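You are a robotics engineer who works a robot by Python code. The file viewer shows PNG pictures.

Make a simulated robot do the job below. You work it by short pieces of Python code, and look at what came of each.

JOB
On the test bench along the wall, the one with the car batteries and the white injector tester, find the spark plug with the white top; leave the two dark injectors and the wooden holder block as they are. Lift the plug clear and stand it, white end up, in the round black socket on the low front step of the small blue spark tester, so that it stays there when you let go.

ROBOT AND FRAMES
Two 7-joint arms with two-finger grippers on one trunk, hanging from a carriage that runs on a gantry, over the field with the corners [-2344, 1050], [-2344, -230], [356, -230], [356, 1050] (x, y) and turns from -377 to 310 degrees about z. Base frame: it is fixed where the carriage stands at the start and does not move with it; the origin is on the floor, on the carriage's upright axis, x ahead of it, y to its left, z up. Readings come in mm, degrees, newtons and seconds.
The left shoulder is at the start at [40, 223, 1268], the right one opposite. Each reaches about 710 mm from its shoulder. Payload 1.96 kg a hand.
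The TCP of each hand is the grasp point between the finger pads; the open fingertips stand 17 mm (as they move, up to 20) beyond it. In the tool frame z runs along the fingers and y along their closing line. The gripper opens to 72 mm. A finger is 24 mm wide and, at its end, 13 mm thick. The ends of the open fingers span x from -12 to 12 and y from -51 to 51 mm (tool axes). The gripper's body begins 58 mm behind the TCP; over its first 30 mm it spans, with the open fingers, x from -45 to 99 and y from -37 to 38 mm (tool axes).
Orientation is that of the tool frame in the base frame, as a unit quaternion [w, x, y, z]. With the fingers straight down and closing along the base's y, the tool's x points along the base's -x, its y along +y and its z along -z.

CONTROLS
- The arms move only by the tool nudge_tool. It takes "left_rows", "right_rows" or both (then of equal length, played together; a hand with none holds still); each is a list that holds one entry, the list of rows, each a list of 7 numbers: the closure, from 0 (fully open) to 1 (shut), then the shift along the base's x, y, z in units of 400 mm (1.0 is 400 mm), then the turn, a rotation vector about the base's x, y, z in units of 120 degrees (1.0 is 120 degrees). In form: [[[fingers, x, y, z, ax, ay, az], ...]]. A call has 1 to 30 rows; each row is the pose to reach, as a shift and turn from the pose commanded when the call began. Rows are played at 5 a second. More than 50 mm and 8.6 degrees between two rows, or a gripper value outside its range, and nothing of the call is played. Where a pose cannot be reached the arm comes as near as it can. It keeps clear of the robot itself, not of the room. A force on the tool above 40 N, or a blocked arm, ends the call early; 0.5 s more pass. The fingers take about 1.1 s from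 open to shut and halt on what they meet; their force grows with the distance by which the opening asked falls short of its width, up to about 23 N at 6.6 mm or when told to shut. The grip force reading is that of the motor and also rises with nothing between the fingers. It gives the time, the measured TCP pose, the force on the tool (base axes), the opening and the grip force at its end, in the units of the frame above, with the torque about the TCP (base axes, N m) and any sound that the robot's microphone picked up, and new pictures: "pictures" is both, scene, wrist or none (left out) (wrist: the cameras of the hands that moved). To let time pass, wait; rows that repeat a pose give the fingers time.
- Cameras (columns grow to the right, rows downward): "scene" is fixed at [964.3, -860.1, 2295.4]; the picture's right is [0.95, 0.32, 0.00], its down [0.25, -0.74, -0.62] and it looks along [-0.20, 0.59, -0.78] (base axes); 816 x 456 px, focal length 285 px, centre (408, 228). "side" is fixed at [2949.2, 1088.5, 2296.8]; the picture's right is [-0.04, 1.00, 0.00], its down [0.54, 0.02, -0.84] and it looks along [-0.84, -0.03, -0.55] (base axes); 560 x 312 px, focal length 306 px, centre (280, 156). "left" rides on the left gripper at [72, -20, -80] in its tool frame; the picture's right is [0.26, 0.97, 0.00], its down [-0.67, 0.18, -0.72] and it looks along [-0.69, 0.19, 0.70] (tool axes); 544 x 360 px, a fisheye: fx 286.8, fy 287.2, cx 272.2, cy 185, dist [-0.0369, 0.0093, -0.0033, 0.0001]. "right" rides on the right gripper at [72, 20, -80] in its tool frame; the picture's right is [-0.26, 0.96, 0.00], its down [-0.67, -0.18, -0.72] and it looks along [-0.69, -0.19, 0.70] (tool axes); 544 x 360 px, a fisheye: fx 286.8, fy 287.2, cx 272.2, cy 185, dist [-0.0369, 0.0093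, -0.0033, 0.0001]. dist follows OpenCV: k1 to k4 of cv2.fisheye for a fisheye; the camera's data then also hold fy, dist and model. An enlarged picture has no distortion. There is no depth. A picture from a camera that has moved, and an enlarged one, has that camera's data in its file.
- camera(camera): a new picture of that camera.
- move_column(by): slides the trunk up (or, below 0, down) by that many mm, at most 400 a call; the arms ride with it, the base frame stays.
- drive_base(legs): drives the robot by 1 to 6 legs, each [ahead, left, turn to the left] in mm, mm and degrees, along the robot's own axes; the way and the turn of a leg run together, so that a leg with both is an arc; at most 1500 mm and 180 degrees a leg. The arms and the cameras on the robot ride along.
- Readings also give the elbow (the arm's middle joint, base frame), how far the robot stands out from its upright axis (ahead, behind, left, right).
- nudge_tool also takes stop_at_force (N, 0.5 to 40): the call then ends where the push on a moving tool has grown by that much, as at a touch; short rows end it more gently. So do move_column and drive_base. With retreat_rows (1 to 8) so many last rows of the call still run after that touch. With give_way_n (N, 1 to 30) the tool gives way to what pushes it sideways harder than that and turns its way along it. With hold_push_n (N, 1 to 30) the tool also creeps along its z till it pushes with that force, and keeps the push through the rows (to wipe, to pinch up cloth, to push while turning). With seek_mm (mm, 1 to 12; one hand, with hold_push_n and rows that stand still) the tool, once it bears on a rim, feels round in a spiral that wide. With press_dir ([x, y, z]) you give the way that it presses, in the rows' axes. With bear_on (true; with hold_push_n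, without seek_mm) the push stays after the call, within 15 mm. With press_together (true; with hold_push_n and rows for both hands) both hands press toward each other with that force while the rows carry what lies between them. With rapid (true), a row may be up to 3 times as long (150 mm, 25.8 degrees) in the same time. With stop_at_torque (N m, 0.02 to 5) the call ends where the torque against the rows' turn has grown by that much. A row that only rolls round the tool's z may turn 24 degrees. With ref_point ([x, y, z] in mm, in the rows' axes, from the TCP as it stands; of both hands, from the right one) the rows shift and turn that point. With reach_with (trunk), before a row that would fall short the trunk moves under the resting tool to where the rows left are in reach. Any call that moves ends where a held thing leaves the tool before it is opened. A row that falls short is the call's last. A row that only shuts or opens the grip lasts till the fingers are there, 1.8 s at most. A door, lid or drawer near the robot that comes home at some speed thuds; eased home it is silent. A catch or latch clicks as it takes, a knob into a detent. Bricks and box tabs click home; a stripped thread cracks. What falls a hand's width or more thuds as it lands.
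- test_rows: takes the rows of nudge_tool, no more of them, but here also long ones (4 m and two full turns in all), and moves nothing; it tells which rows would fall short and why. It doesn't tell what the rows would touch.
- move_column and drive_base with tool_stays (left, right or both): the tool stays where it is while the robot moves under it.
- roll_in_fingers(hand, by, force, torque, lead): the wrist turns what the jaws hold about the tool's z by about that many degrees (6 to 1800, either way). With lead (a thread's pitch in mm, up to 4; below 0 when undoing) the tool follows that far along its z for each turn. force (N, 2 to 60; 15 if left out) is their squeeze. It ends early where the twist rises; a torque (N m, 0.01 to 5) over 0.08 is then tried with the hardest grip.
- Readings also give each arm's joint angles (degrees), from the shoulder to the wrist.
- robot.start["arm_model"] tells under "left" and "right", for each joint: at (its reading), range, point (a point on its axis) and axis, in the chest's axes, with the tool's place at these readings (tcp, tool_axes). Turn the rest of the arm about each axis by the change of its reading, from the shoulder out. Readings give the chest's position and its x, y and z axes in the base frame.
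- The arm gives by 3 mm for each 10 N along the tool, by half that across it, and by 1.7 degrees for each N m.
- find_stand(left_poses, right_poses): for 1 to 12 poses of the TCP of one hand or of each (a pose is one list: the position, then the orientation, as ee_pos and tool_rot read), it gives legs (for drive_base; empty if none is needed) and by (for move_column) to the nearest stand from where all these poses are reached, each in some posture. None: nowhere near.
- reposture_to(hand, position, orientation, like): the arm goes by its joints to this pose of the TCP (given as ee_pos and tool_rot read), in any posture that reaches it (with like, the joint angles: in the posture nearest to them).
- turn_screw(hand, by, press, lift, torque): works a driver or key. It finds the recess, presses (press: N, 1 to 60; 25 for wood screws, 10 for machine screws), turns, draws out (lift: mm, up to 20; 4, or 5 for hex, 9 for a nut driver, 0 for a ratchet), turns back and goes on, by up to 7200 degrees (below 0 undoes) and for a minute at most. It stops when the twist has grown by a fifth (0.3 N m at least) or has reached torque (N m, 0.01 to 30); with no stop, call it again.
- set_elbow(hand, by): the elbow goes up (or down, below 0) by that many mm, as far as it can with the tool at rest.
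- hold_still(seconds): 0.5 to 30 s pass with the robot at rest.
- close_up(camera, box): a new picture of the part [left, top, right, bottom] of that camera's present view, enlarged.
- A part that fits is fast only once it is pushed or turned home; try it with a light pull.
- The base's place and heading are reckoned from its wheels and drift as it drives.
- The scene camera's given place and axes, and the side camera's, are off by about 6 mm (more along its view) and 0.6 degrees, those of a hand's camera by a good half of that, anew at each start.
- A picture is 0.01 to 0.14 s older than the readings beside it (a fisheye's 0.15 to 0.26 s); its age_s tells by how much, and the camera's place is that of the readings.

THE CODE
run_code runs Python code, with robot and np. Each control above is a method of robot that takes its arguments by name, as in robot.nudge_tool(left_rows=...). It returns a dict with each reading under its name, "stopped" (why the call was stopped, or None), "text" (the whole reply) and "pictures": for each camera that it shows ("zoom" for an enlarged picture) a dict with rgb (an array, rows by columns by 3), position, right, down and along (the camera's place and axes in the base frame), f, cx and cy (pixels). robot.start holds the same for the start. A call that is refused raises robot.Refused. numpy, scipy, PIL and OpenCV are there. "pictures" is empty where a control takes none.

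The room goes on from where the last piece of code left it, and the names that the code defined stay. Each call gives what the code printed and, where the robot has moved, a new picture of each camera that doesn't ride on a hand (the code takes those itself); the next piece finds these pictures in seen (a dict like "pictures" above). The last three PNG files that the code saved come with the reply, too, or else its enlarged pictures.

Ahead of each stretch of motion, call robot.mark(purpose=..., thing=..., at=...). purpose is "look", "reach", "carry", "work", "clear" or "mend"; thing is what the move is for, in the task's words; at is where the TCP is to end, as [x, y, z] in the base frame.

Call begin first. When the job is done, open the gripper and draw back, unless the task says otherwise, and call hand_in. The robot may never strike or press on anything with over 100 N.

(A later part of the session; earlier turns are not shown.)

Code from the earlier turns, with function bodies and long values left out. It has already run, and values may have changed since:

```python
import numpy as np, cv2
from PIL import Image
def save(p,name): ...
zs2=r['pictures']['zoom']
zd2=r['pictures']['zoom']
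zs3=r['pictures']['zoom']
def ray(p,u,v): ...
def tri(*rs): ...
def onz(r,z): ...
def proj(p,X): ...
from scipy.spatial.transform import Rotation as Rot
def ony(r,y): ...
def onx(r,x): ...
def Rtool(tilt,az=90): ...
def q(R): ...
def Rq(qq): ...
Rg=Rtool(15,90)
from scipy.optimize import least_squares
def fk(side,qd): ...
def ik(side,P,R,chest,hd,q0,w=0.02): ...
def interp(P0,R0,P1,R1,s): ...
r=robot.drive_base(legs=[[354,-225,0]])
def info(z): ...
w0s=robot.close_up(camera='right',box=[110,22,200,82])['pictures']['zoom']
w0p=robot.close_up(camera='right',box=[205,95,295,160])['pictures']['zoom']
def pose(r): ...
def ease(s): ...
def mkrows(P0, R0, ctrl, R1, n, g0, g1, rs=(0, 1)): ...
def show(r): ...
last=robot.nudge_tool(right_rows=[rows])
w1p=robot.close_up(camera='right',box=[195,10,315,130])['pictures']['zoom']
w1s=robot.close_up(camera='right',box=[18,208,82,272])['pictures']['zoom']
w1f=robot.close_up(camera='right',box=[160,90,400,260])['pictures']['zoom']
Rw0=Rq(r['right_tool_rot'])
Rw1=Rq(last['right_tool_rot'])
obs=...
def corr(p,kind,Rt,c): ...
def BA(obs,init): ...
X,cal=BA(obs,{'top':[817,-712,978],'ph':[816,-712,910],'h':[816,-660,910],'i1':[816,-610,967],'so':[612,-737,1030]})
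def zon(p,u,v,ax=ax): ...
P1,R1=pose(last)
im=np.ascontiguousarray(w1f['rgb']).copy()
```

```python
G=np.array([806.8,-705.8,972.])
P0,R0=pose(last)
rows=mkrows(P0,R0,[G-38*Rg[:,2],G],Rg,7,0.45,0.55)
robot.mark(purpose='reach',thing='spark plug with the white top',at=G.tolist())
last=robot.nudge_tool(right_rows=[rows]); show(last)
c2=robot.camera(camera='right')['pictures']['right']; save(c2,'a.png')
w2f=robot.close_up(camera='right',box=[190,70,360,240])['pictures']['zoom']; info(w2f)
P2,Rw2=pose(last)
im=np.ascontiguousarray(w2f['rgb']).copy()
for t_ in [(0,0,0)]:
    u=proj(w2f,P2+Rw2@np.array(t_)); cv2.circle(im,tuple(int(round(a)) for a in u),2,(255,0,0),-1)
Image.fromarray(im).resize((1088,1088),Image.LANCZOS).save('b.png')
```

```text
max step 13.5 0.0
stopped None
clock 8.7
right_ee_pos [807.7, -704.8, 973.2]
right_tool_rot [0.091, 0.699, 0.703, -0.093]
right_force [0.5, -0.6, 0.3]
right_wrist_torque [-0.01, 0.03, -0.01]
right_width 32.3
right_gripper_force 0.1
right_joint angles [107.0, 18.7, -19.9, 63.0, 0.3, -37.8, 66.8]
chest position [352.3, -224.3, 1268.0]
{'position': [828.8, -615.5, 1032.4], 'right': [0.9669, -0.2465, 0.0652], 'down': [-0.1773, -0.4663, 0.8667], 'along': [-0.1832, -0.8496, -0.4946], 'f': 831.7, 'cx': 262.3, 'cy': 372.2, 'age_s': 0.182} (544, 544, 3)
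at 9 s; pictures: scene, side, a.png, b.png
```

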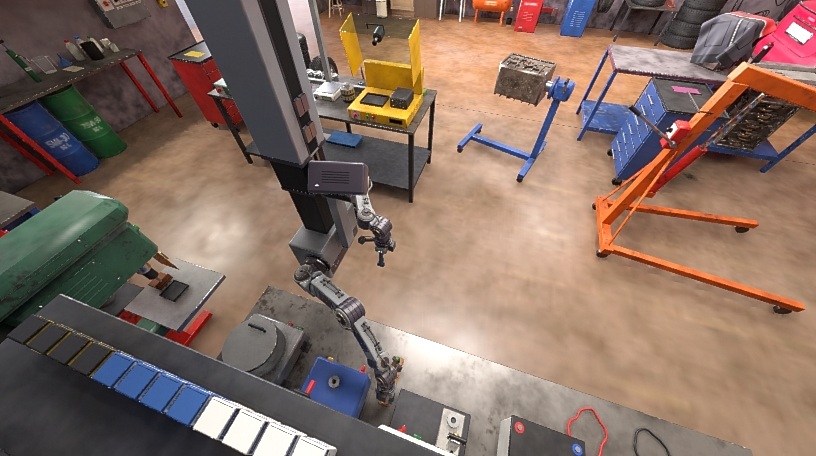

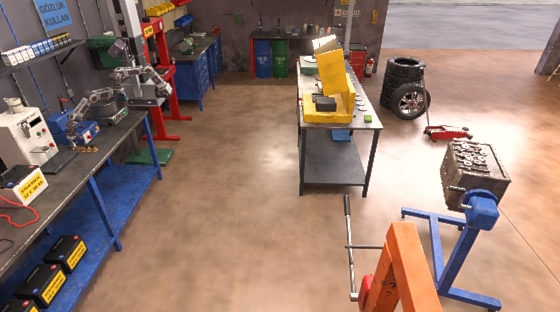

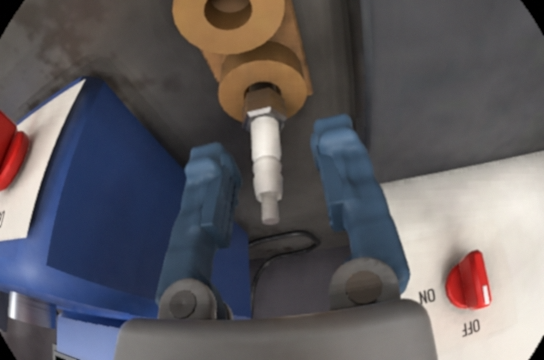

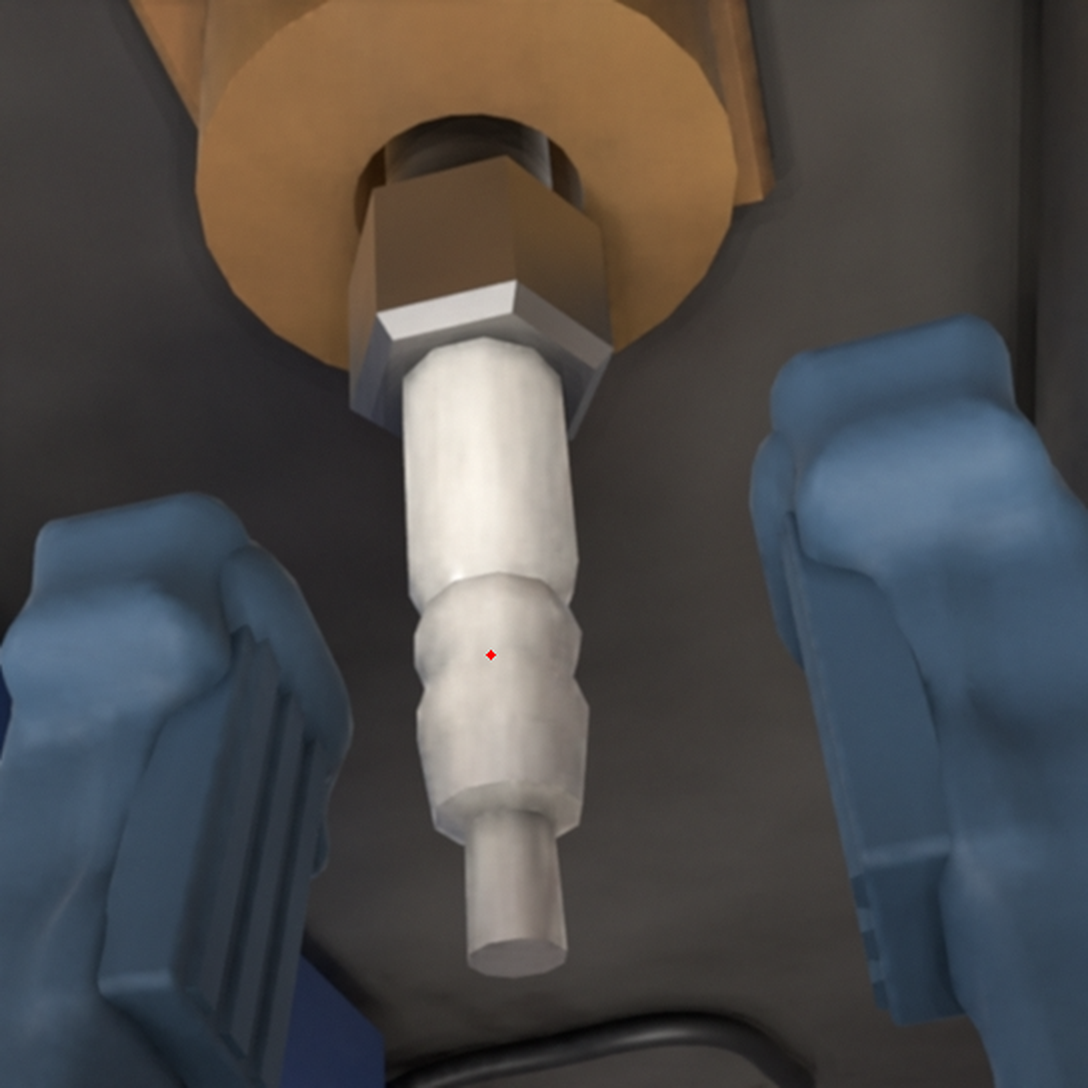

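```python
obs+= [('top','w',w2f,Rw2,(517/2,958/2),1.5),('ph','w',w2f,Rw2,(468/2,204/2),3)]
X,cal=BA(obs,X)
print(tri(ray(w2f,517/2,958/2),ray(w1p,284,507)))
```

```text
top [ 806.9 -706.5  993.4] [0.9 1.  2.6]
ph [ 806.9 -706.3  926.6] [0.9 1.1 2.8]
h [ 806.9 -656.4  927.4] [1.1 1.1 2.9]
i1 [ 806.7 -607.2  982.1] [1.5 1.3 3.1]
so [ 607.7 -731.9 1044.1] [0.9 0.8 2.6]
cal [ 0.06 -0.22  0.1   2.4   0.03 -0.69  0.36  0.23  0.44 -3.44  1.   -1.69
  0.17 -0.3  -0.35 -1.51 -0.77 -0.19] cost 7.431722452849442
(array([ 806.9, -709. ,  992.9]), [0.2, 0.2])
at 9 s; pictures: none, as the robot has not moved
```

```python
d=np.array([-1.0,-1.2,-0.5])/400
rows=[[0.72,*map(float,d*0.7),0,0,0],[0.85,*map(float,d),0,0,0],[1.0,*map(float,d),0,0,0]]
robot.mark(purpose='reach',thing='spark plug with the white top',at=[806.7,-706,972.5])
last=robot.nudge_tool(right_rows=[rows]); show(last)
w3f=robot.close_up(camera='right',box=[190,70,360,240])['pictures']['zoom']; info(w3f)
P3,Rw3=pose(last)
Image.fromarray(w3f['rgb']).resize((1088,1088),Image.LANCZOS).save('b.png')
```

```text
stopped None
clock 9.8
right_ee_pos [807.2, -707.4, 972.8]
right_tool_rot [0.092, 0.7, 0.702, -0.094]
right_force [0.0, 0.3, 0.3]
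right_wrist_torque [-0.01, 0.03, 0.03]
right_width 12.3
right_gripper_force 23.3
right_joint angles [107.0, 19.0, -19.9, 63.0, 0.3, -37.7, 66.8]
chest position [352.3, -224.3, 1267.9]
{'position': [828.5, -618.9, 1030.6], 'right': [0.9655, -0.2527, 0.0627], 'down': [-0.1783, -0.4665, 0.8664], 'along': [-0.1897, -0.8477, -0.4955], 'f': 831.7, 'cx': 262.3, 'cy': 372.2, 'age_s': 0.184} (544, 544, 3)
at 10 s; pictures: scene, side, b.png
```

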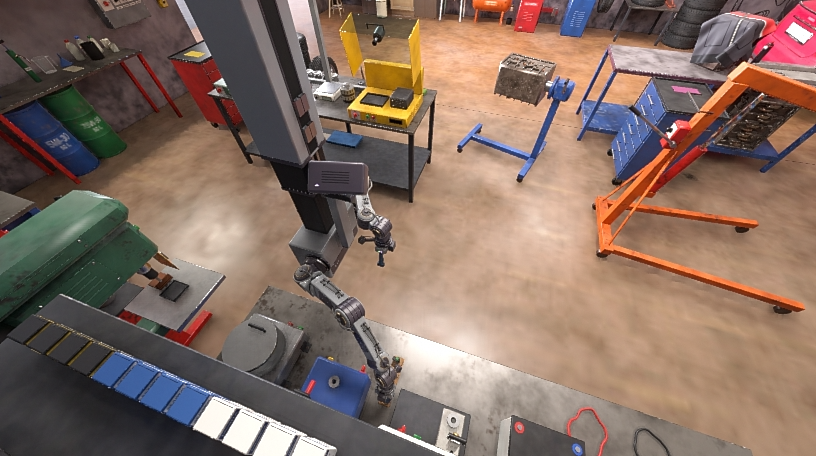

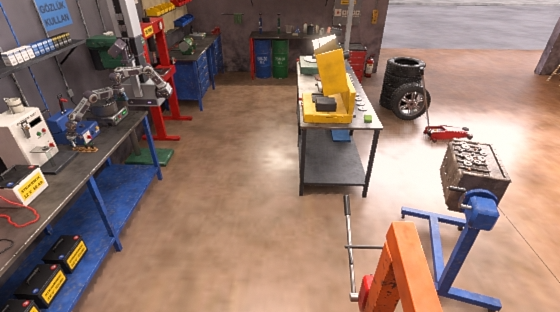

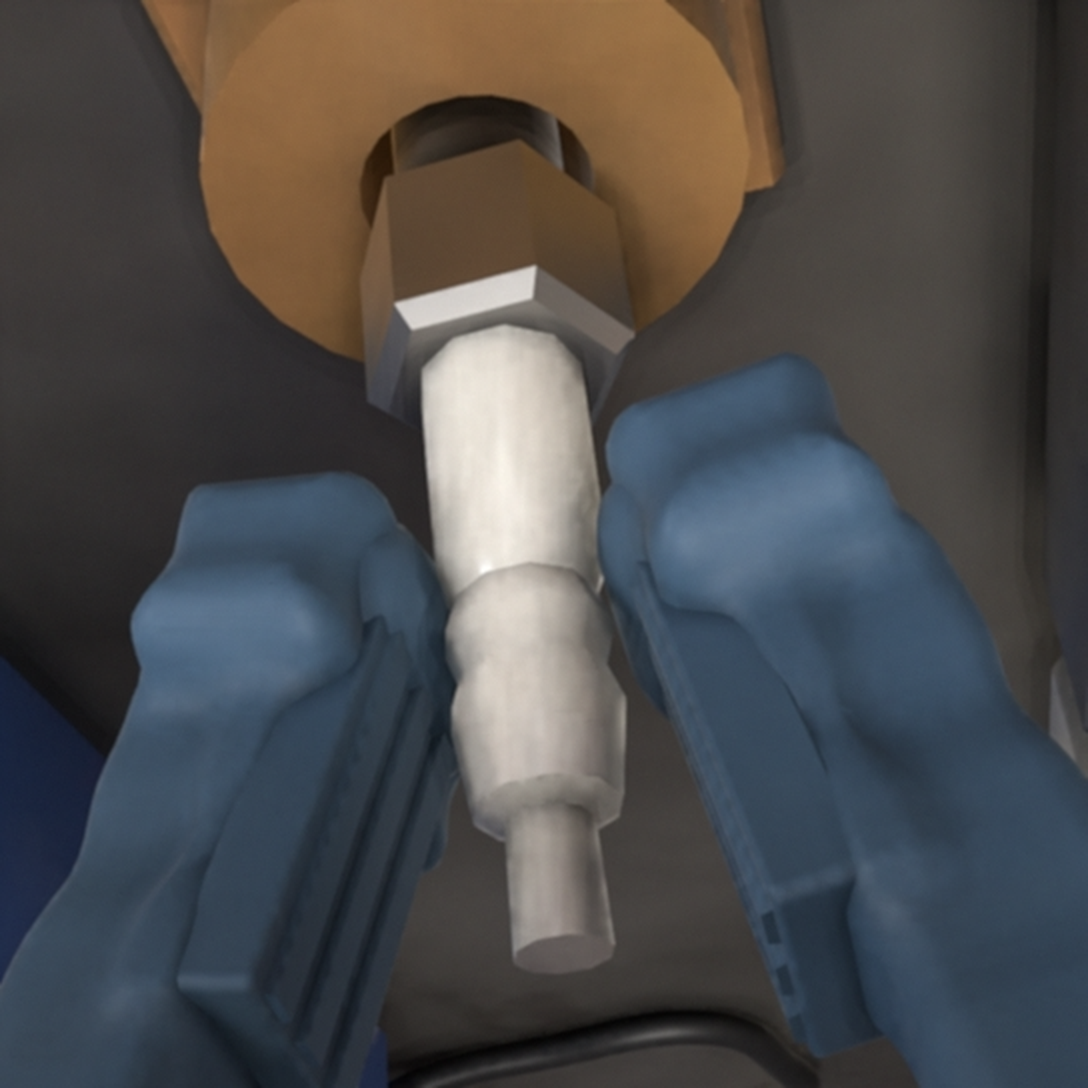

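```python
P0,R0=pose(last)
H=np.array([608.,-732.5,1133.])
rows=mkrows(P0,R0,[[P0[0],P0[1],1085],[P0[0],P0[1],1185],[660,-726,1160],H],R0,20,1.0,1.0)
print(np.round(np.array(rows)[:,1:4]*400+P0,1))
t=robot.test_rows(right_rows=[rows]); print(t['text'])
if 'every row is in reach' in t['text']:
    robot.mark(purpose='carry',thing='spark plug to the round black socket of the blue spark tester',at=H.tolist())
    last=robot.nudge_tool(right_rows=[rows]); show(last)
    c4=robot.camera(camera='right')['pictures']['right']; save(c4,'a.png')
    w4f=robot.close_up(camera='right',box=[190,70,360,240])['pictures']['zoom']; info(w4f)
    w4s=robot.close_up(camera='right',box=[205,25,315,135])['pictures']['zoom']; info(w4s)
    P4,Rw4=pose(last)
    Image.fromarray(w4f['rgb']).resize((1088,1088),Image.LANCZOS).save('b.png')
    Image.fromarray(w4s['rgb']).resize((1088,1088),Image.LANCZOS).save('c.png')
```

```text
max step 22.0 0.0
[[ 807.2 -707.4  980.5]
 [ 807.2 -707.4  992.1]
 [ 806.9 -707.4 1007.3]
 [ 806.2 -707.5 1025.5]
 [ 804.5 -707.7 1045.9]
 [ 801.2 -708.2 1067.2]
 [ 795.3 -708.9 1088.2]
 [ 786.4 -710.  1107.6]
 [ 773.9 -711.6 1124.2]
 [ 757.9 -713.6 1137.2]
 [ 739.  -716.  1146.3]
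 [ 717.9 -718.7 1151.4]
 [ 696.2 -721.4 1153. ]
 [ 675.2 -724.1 1151.9]
 [ 656.2 -726.4 1148.9]
 [ 640.1 -728.5 1145.1]
 [ 627.4 -730.1 1141.2]
 [ 618.  -731.2 1137.6]
 [ 611.7 -732.  1134.8]
 [ 608.  -732.5 1133. ]]
every row is in reach
stopped None
clock 14.2
right_ee_pos [607.7, -730.6, 1132.9]
right_tool_rot [0.091, 0.701, 0.701, -0.093]
right_force [0.1, -0.4, -1.4]
right_wrist_torque [-0.02, -0.02, 0.02]
right_width 12.3
right_gripper_force 23.1
right_joint angles [154.9, 9.4, -51.5, 117.7, -4.5, -27.7, 43.3]
chest position [352.2, -224.2, 1267.9]
{'position': [628.6, -642.4, 1193.5], 'right': [0.9649, -0.2541, 0.066], 'down': [-0.1817, -0.4647, 0.8666], 'along': [-0.1896, -0.8482, -0.4946], 'f': 831.7, 'cx': 262.3, 'cy': 372.2, 'age_s': 0.159} (544, 544, 3)
{'position': [628.6, -642.4, 1193.5], 'right': [0.9649, -0.2541, 0.066], 'down': [-0.1817, -0.4647, 0.8666], 'along': [-0.1896, -0.8482, -0.4946], 'f': 1155.3, 'cx': 330.5, 'cy': 747.4, 'age_s': 0.159} (544, 544, 3)
at 14 s; pictures: scene, side, a.png, b.png, c.png
```

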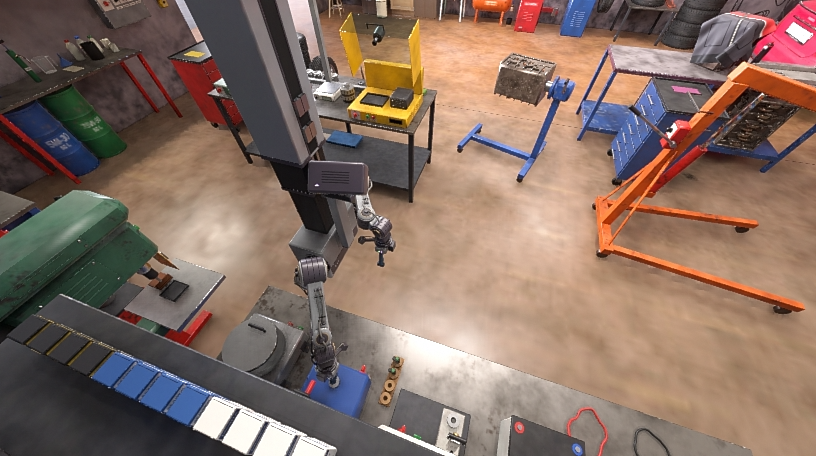

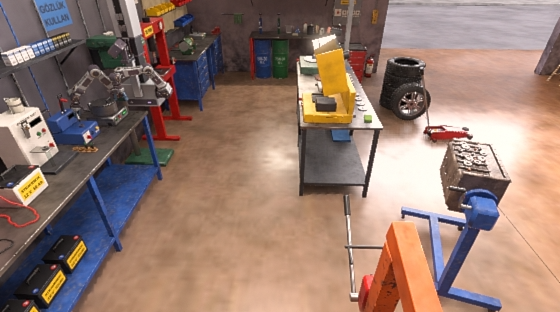

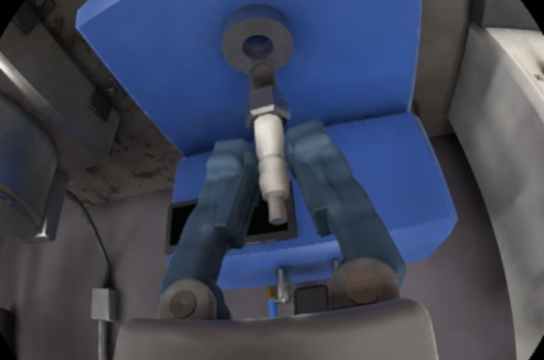

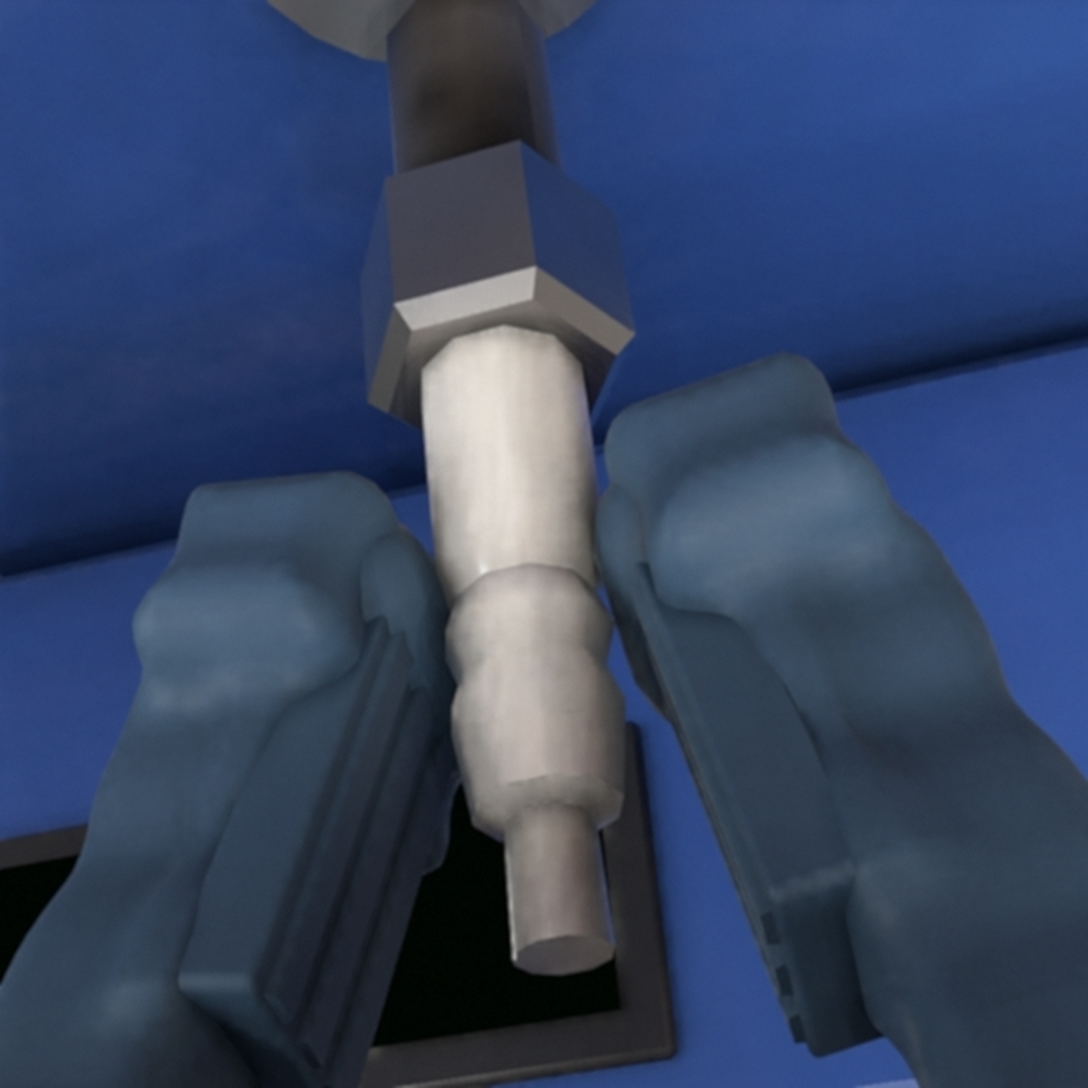

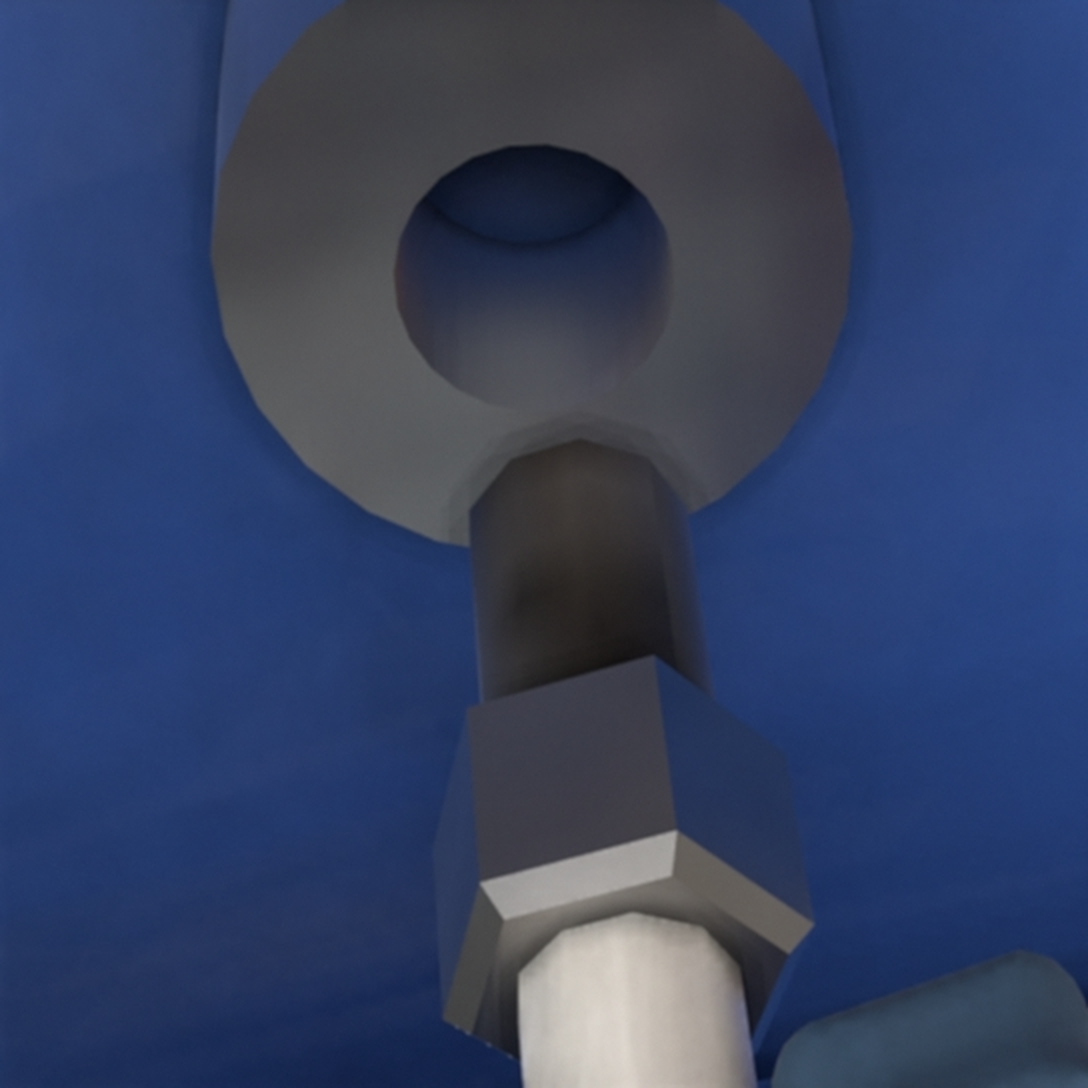

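```python
obs2=obs+[('so','w',w4s,Rw4,(533/2,275/2),1.5),('ph','w',w3f,Rw3,(476/2,186/2),3)]
X,cal=BA(obs2,X)
print('tri only',tri(ray(w4s,533/2,275/2),ray(w1s,301,311),ray(w0s,301.5,321)))
cw4=corr(w4s,'w',Rw4,cal); cw3=corr(w3f,'w',Rw3,cal); cw4f=corr(w4f,'w',Rw4,cal)
def circfit(p,pts,z):
    Q=np.array([ (lambda o,d:o+d*(z-o[2])/d[2])(*ray(p,u/2,v/2)) for u,v in pts])[:,:2]
    s=least_squares(lambda x:np.linalg.norm(Q-x[:2],axis=1)-x[2],np.r_[Q.mean(0),10]); return s.x.round(2),np.abs(s.fun).max().round(2)
print('socket outer',circfit(cw4,[(212,245),(225,165),(257,82),(310,22),(740,12),(800,75),(838,152),(853,235),(847,315),(820,392),(768,460),(700,512),(440,542),(370,513),(305,467),(255,400),(220,325)],X['so'][2]))
print('socket inner',circfit(cw4,[(394,270),(405,222),(440,178),(480,153),(530,144),(580,152),(640,190),(668,240),(671,290),(430,365),(400,315)],X['so'][2]))
print('holder outer',circfit(cw3,[(200,160),(212,222),(245,285),(295,332),(355,360),(655,320),(715,255),(745,190),(745,120),(725,58),(225,40),(205,100)],X['ph'][2]))
print('holder inner',circfit(cw3,[(360,185),(370,148),(400,118),(445,99),(490,96),(530,105),(565,128),(588,160),(367,215)],X['ph'][2]))
print('TCP at grasp',P3,'now',P4)
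# plug tip: near rim of the thread, radius 7
for zt in (1062,1066,1070,1074):
    print(zt,circfit(cw4,[(470,512),(510,460),(580,438),(650,457),(688,508)],zt))
```

```text
top [ 807.3 -705.9  991.9] [0.8 1.  2.4]
ph [ 807.5 -705.7  924.8] [0.8 1.1 2.6]
h [ 807.2 -655.6  926. ] [1.  1.1 2.7]
i1 [ 806.9 -606.2  980.8] [1.4 1.3 3. ]
so [ 606.4 -731.4 1042.8] [0.7 0.6 2.4]
cal [-0.   -0.42  0.08  4.72  0.72 -0.18  0.37  0.19  0.4  -3.57  0.37  4.44
  0.13 -0.35 -0.4  -0.12 -0.14 -0.24] cost 10.745254744799091
tri only (array([ 607.7, -733.4, 1043.6]), [2.4, 1.4, 2.6])
socket outer (array([ 606.11, -732.19,   21.87]), np.float64(0.19))
socket inner (array([ 606.  , -732.  ,    9.51]), np.float64(0.07))
holder outer (array([ 807.88, -706.51,   22.15]), np.float64(0.84))
holder inner (array([ 807.83, -706.85,    9.25]), np.float64(0.13))
TCP at grasp [ 807.2 -707.4  972.8] now [ 607.7 -730.6 1132.9]
1062 (array([ 606.5 , -737.85,    7.47]), np.float64(0.04))
1066 (array([ 607.2 , -734.78,    7.24]), np.float64(0.04))
1070 (array([ 607.9 , -731.72,    7.01]), np.float64(0.04))
1074 (array([ 608.6 , -728.65,    6.78]), np.float64(0.04))
at 14 s; pictures: none, as the robot has not moved
```

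```python
for zb in (1030,1027,1025,1023): print(zb,circfit(cw4,[(428,205),(470,233),(525,245),(585,232),(632,197)],zb))
off=np.array([-2.1,-1.4])
dz=[-3,-8,-13,-18,-22,-25,-27.5,-30,-32]
fr=[.35,.75,1,1,1,1,1,1,1]
rows=[[1.0,float(off[0]*f_/400),float(off[1]*f_/400),z/400,0,0,0] for z,f_ in zip(dz,fr)]
robot.mark(purpose='carry',thing='spark plug into the round black socket',at=[605.6,-732,1101])
last=robot.nudge_tool(right_rows=[rows],stop_at_force=3); show(last)
w5=robot.close_up(camera='right',box=[205,45,325,165])['pictures']['zoom']; info(w5)
P5,Rw5=pose(last)
Image.fromarray(w5['rgb']).resize((1088,1088),Image.LANCZOS).save('c.png')
```

```text
1030 (array([ 607.31, -727.74,    9.83]), np.float64(0.01))
1027 (array([ 606.9 , -729.4 ,   10.02]), np.float64(0.01))
1025 (array([ 606.63, -730.51,   10.14]), np.float64(0.01))
1023 (array([ 606.36, -731.62,   10.26]), np.float64(0.01))
stopped None
clock 17.1
right_ee_pos [606.0, -733.2, 1100.4]
right_tool_rot [0.092, 0.701, 0.701, -0.092]
right_force [0.5, 0.4, -0.5]
right_wrist_torque [-0.01, -0.1, -0.03]
right_width 12.3
right_gripper_force 22.5
right_joint angles [151.0, 13.3, -50.1, 118.5, -4.4, -21.5, 43.7]
chest position [352.4, -224.2, 1267.9]
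{'position': [625.5, -643.5, 1160.6], 'right': [0.9651, -0.2529, 0.0679], 'down': [-0.183, -0.4661, 0.8656], 'along': [-0.1872, -0.8478, -0.4961], 'f': 1137.3, 'cx': 304.9, 'cy': 623.3, 'age_s': 0.165} (544, 544, 3)
at 17 s; pictures: scene, side, c.png
```

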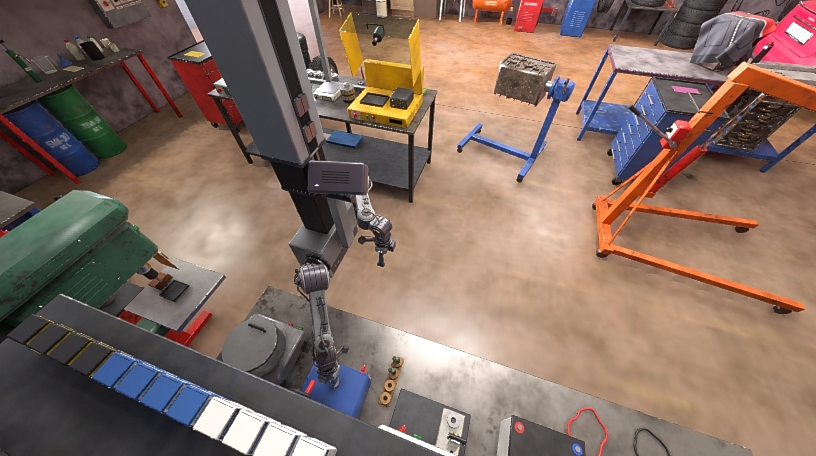

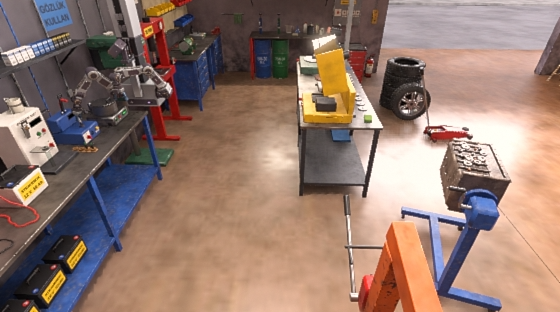

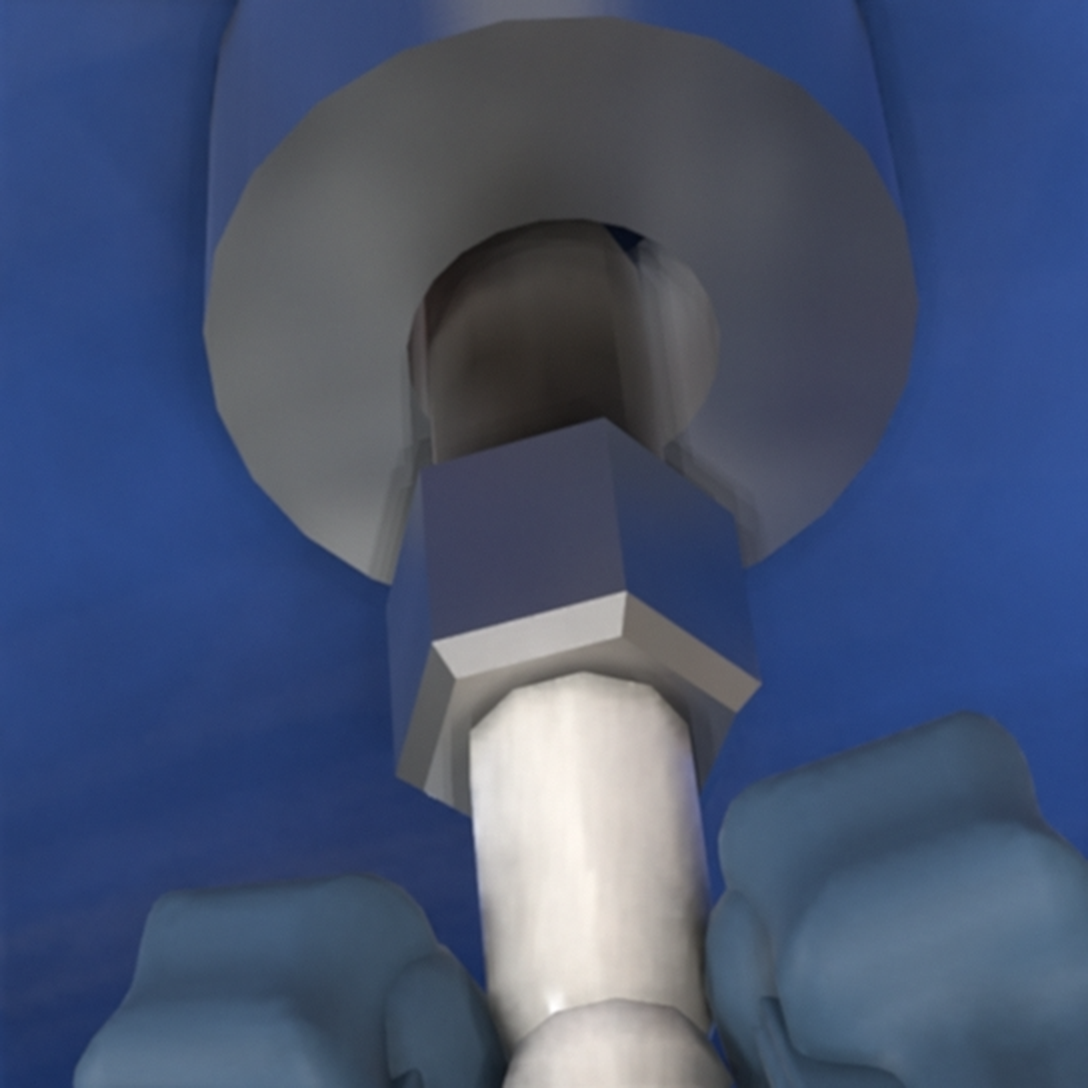

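```python
dz=[-2.5,-5,-7.5,-9.5,-11,-12.2,-13.4,-14.6,-15.8,-17,-18.2,-19.4]
rows=[[1.0,float(min(1,(i+1)/3)*1.0/400),float(min(1,(i+1)/3)*0.3/400),z/400,0,0,0] for i,z in enumerate(dz)]
robot.mark(purpose='carry',thing='spark plug into the round black socket',at=[607,-733,1087])
last=robot.nudge_tool(right_rows=[rows],stop_at_force=3); show(last); print(last['text'][:400])
w6=robot.close_up(camera='right',box=[190,60,360,240])['pictures']['zoom']; info(w6)
P6,Rw6=pose(last)
Image.fromarray(w6['rgb']).resize((1088,1088),Image.LANCZOS).save('c.png')
```

```text
stopped stopped in row 8 (right hand): the force on the tool changed by as much as was asked; the commanded pose now lies on the row's line, as far along as the tool got
clock 19.3
right_ee_pos [606.1, -732.6, 1088.9]
right_tool_rot [0.091, 0.702, 0.701, -0.093]
right_force [-1.2, -0.5, 0.8]
right_wrist_torque [0.01, 0.01, 0.02]
right_width 12.3
right_gripper_force 23.3
right_joint angles [149.3, 14.5, -49.1, 118.3, -4.2, -19.6, 44.2]
chest position [352.3, -224.3, 1267.8]
clock: 19.3
left_ee_pos: [661.5, -271.4, 1317.5]
left_tool_rot: [0.0, -0.001, 1.0, 0.0]
left_force: [0.5, 0.7, -0.7]
left_wrist_torque: [-0.01, -0.03, 0.02]
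left_width: 72.0
left_gripper_force: 0.1
left_joint angles: [162.7, -13.5, 56.2, 76.5, 44.8, -79.9, 12.6]
left_elbow: [479.7, -84.3, 1498.2]
right_ee_pos: [606.1, -732.6, 1088.9]
right_tool_rot: [0.091, 0.702, 0.701, -0.093]
right_force: [-1.2
{'position': [625.5, -644.1, 1147.5], 'right': [0.9654, -0.252, 0.066], 'down': [-0.1808, -0.4655, 0.8665], 'along': [-0.1876, -0.8484, -0.4949], 'f': 789.5, 'cx': 262.6, 'cy': 384.8, 'age_s': 0.169} (544, 544, 3)
at 19 s; pictures: scene, side, c.png
```

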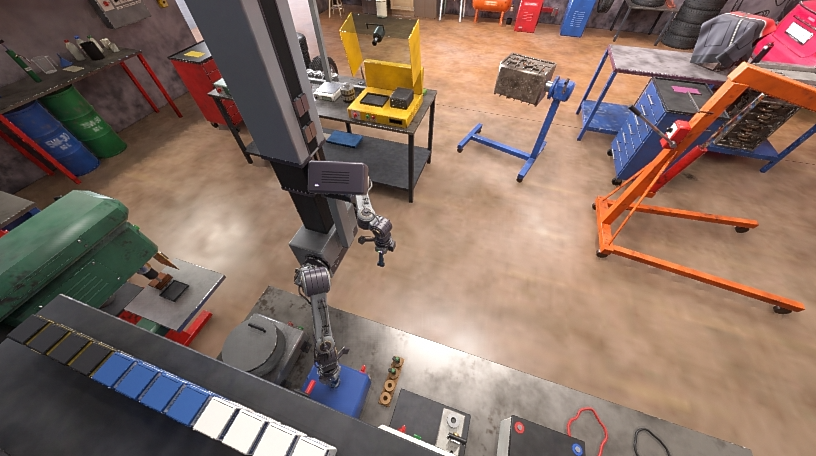

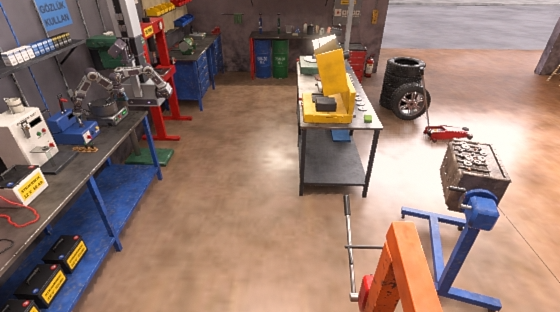

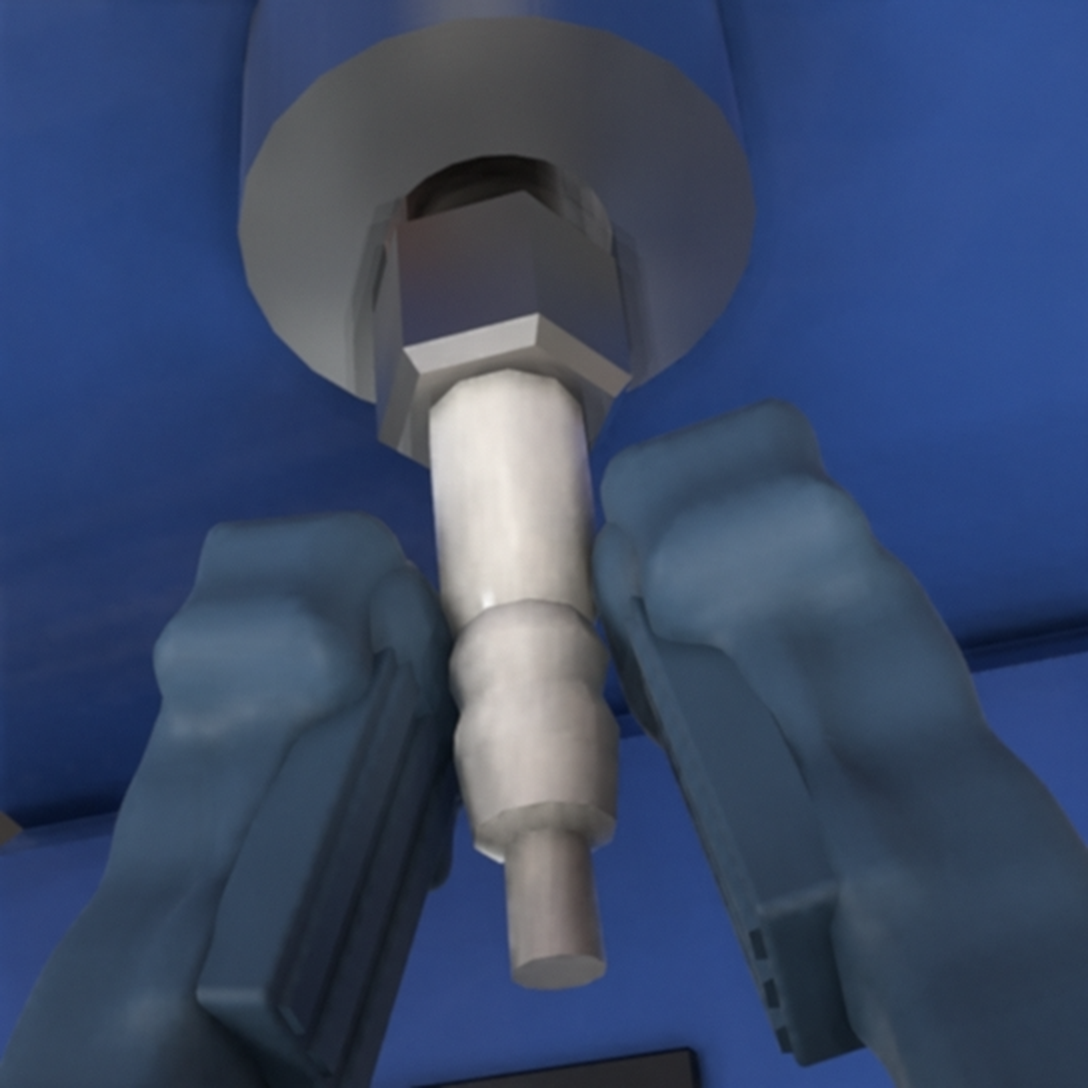

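```python
P0,R0=pose(last)
E=P0+np.array([0,75,115.])
rows=[[0.78,0,0,0,0,0,0],[0.55,0,0,0,0,0,0]]+mkrows(P0,R0,[P0-75*R0[:,2],E],R0,9,0.55,0.0)
t=robot.test_rows(right_rows=[rows]); print(t['text'])
if 'every row is in reach' in t['text']:
    robot.mark(purpose='clear',thing='spark plug standing in the socket',at=E.round().tolist())
    last=robot.nudge_tool(right_rows=[rows]); show(last); print([l for l in last['text'].splitlines() if 'sound' in l.lower()])
    c7=robot.camera(camera='right')['pictures']['right']; save(c7,'a.png')
    zd5=robot.close_up(camera='side',box=[60,115,106,158])['pictures']['zoom']; save(zd5,'b.png')
    zs5=robot.close_up(camera='scene',box=[290,330,430,430])['pictures']['zoom']; save(zs5,'c.png')
```

```text
max step 21.7 0.0
every row is in reach
stopped None
clock 23.6
right_ee_pos [605.8, -656.4, 1203.1]
right_tool_rot [0.094, 0.7, 0.702, -0.092]
right_force [1.0, 0.2, -0.7]
right_wrist_torque [-0.01, -0.03, 0.03]
right_width 70.3
right_gripper_force 0.0
right_joint angles [164.2, -11.9, -51.1, 127.0, -12.4, -39.7, 51.8]
chest position [352.3, -224.3, 1267.8]
[]
at 24 s; pictures: scene, side, a.png, b.png, c.png
```

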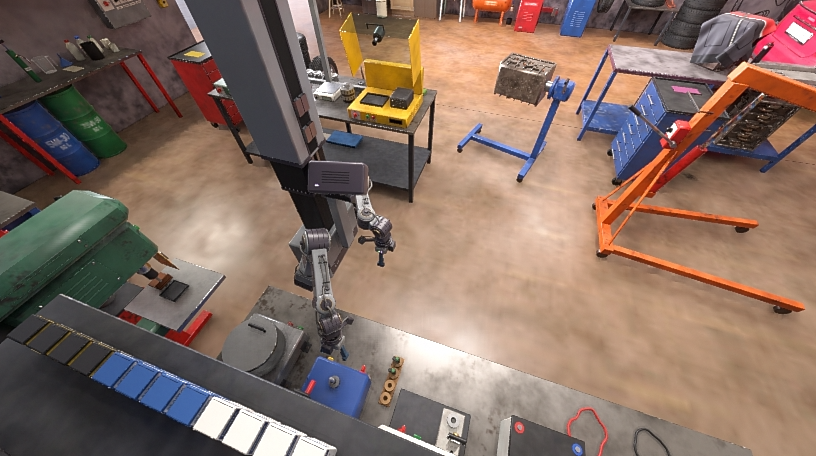

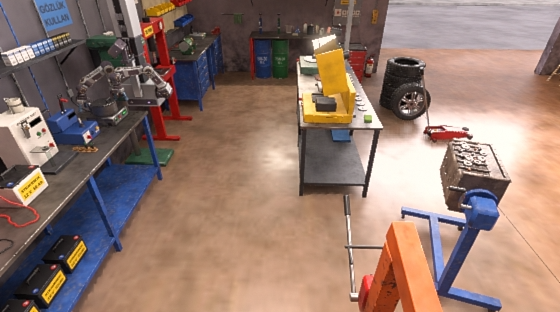

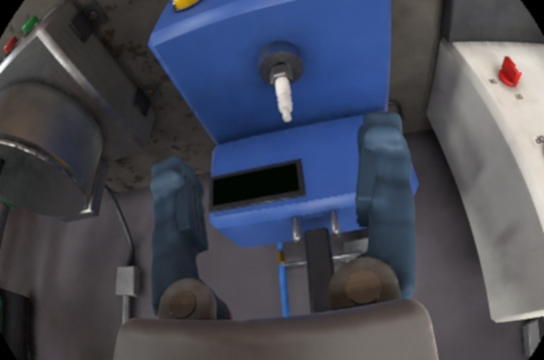

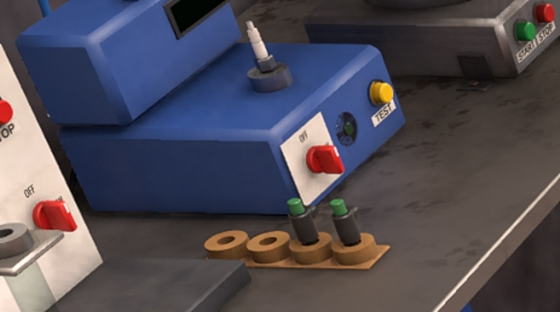

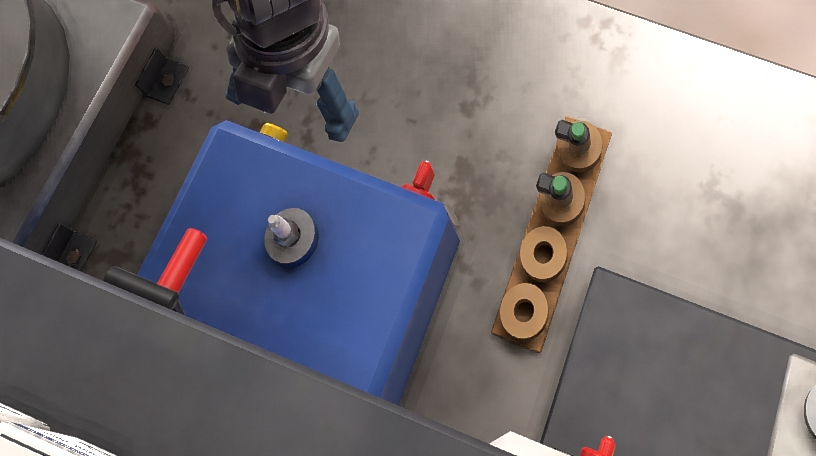

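```python
w7=robot.close_up(camera='right',box=[235,35,330,130])['pictures']['zoom']
P7,Rw7=pose(last); cw7=corr(w7,'w',Rw7,cal)
im=np.ascontiguousarray(w7['rgb']).copy()
for z in (1042.8,1042.8+69):
    u=proj(cw7,[606,-732,z]); print(u); cv2.circle(im,tuple(int(round(a)) for a in u),2,(255,0,0),-1)
save({'rgb':im},'a.png')
```

```text
[252.10059262 226.87910212]
[288.62888483 507.32260592]
at 24 s; pictures: a.png
```

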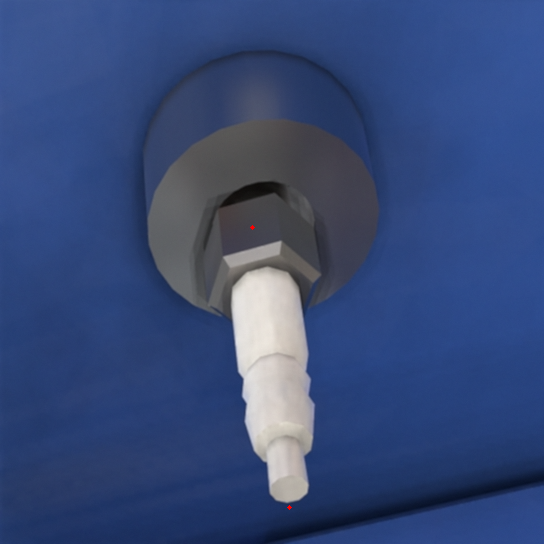

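Request:
hand_in()

```text
Handed in.
```

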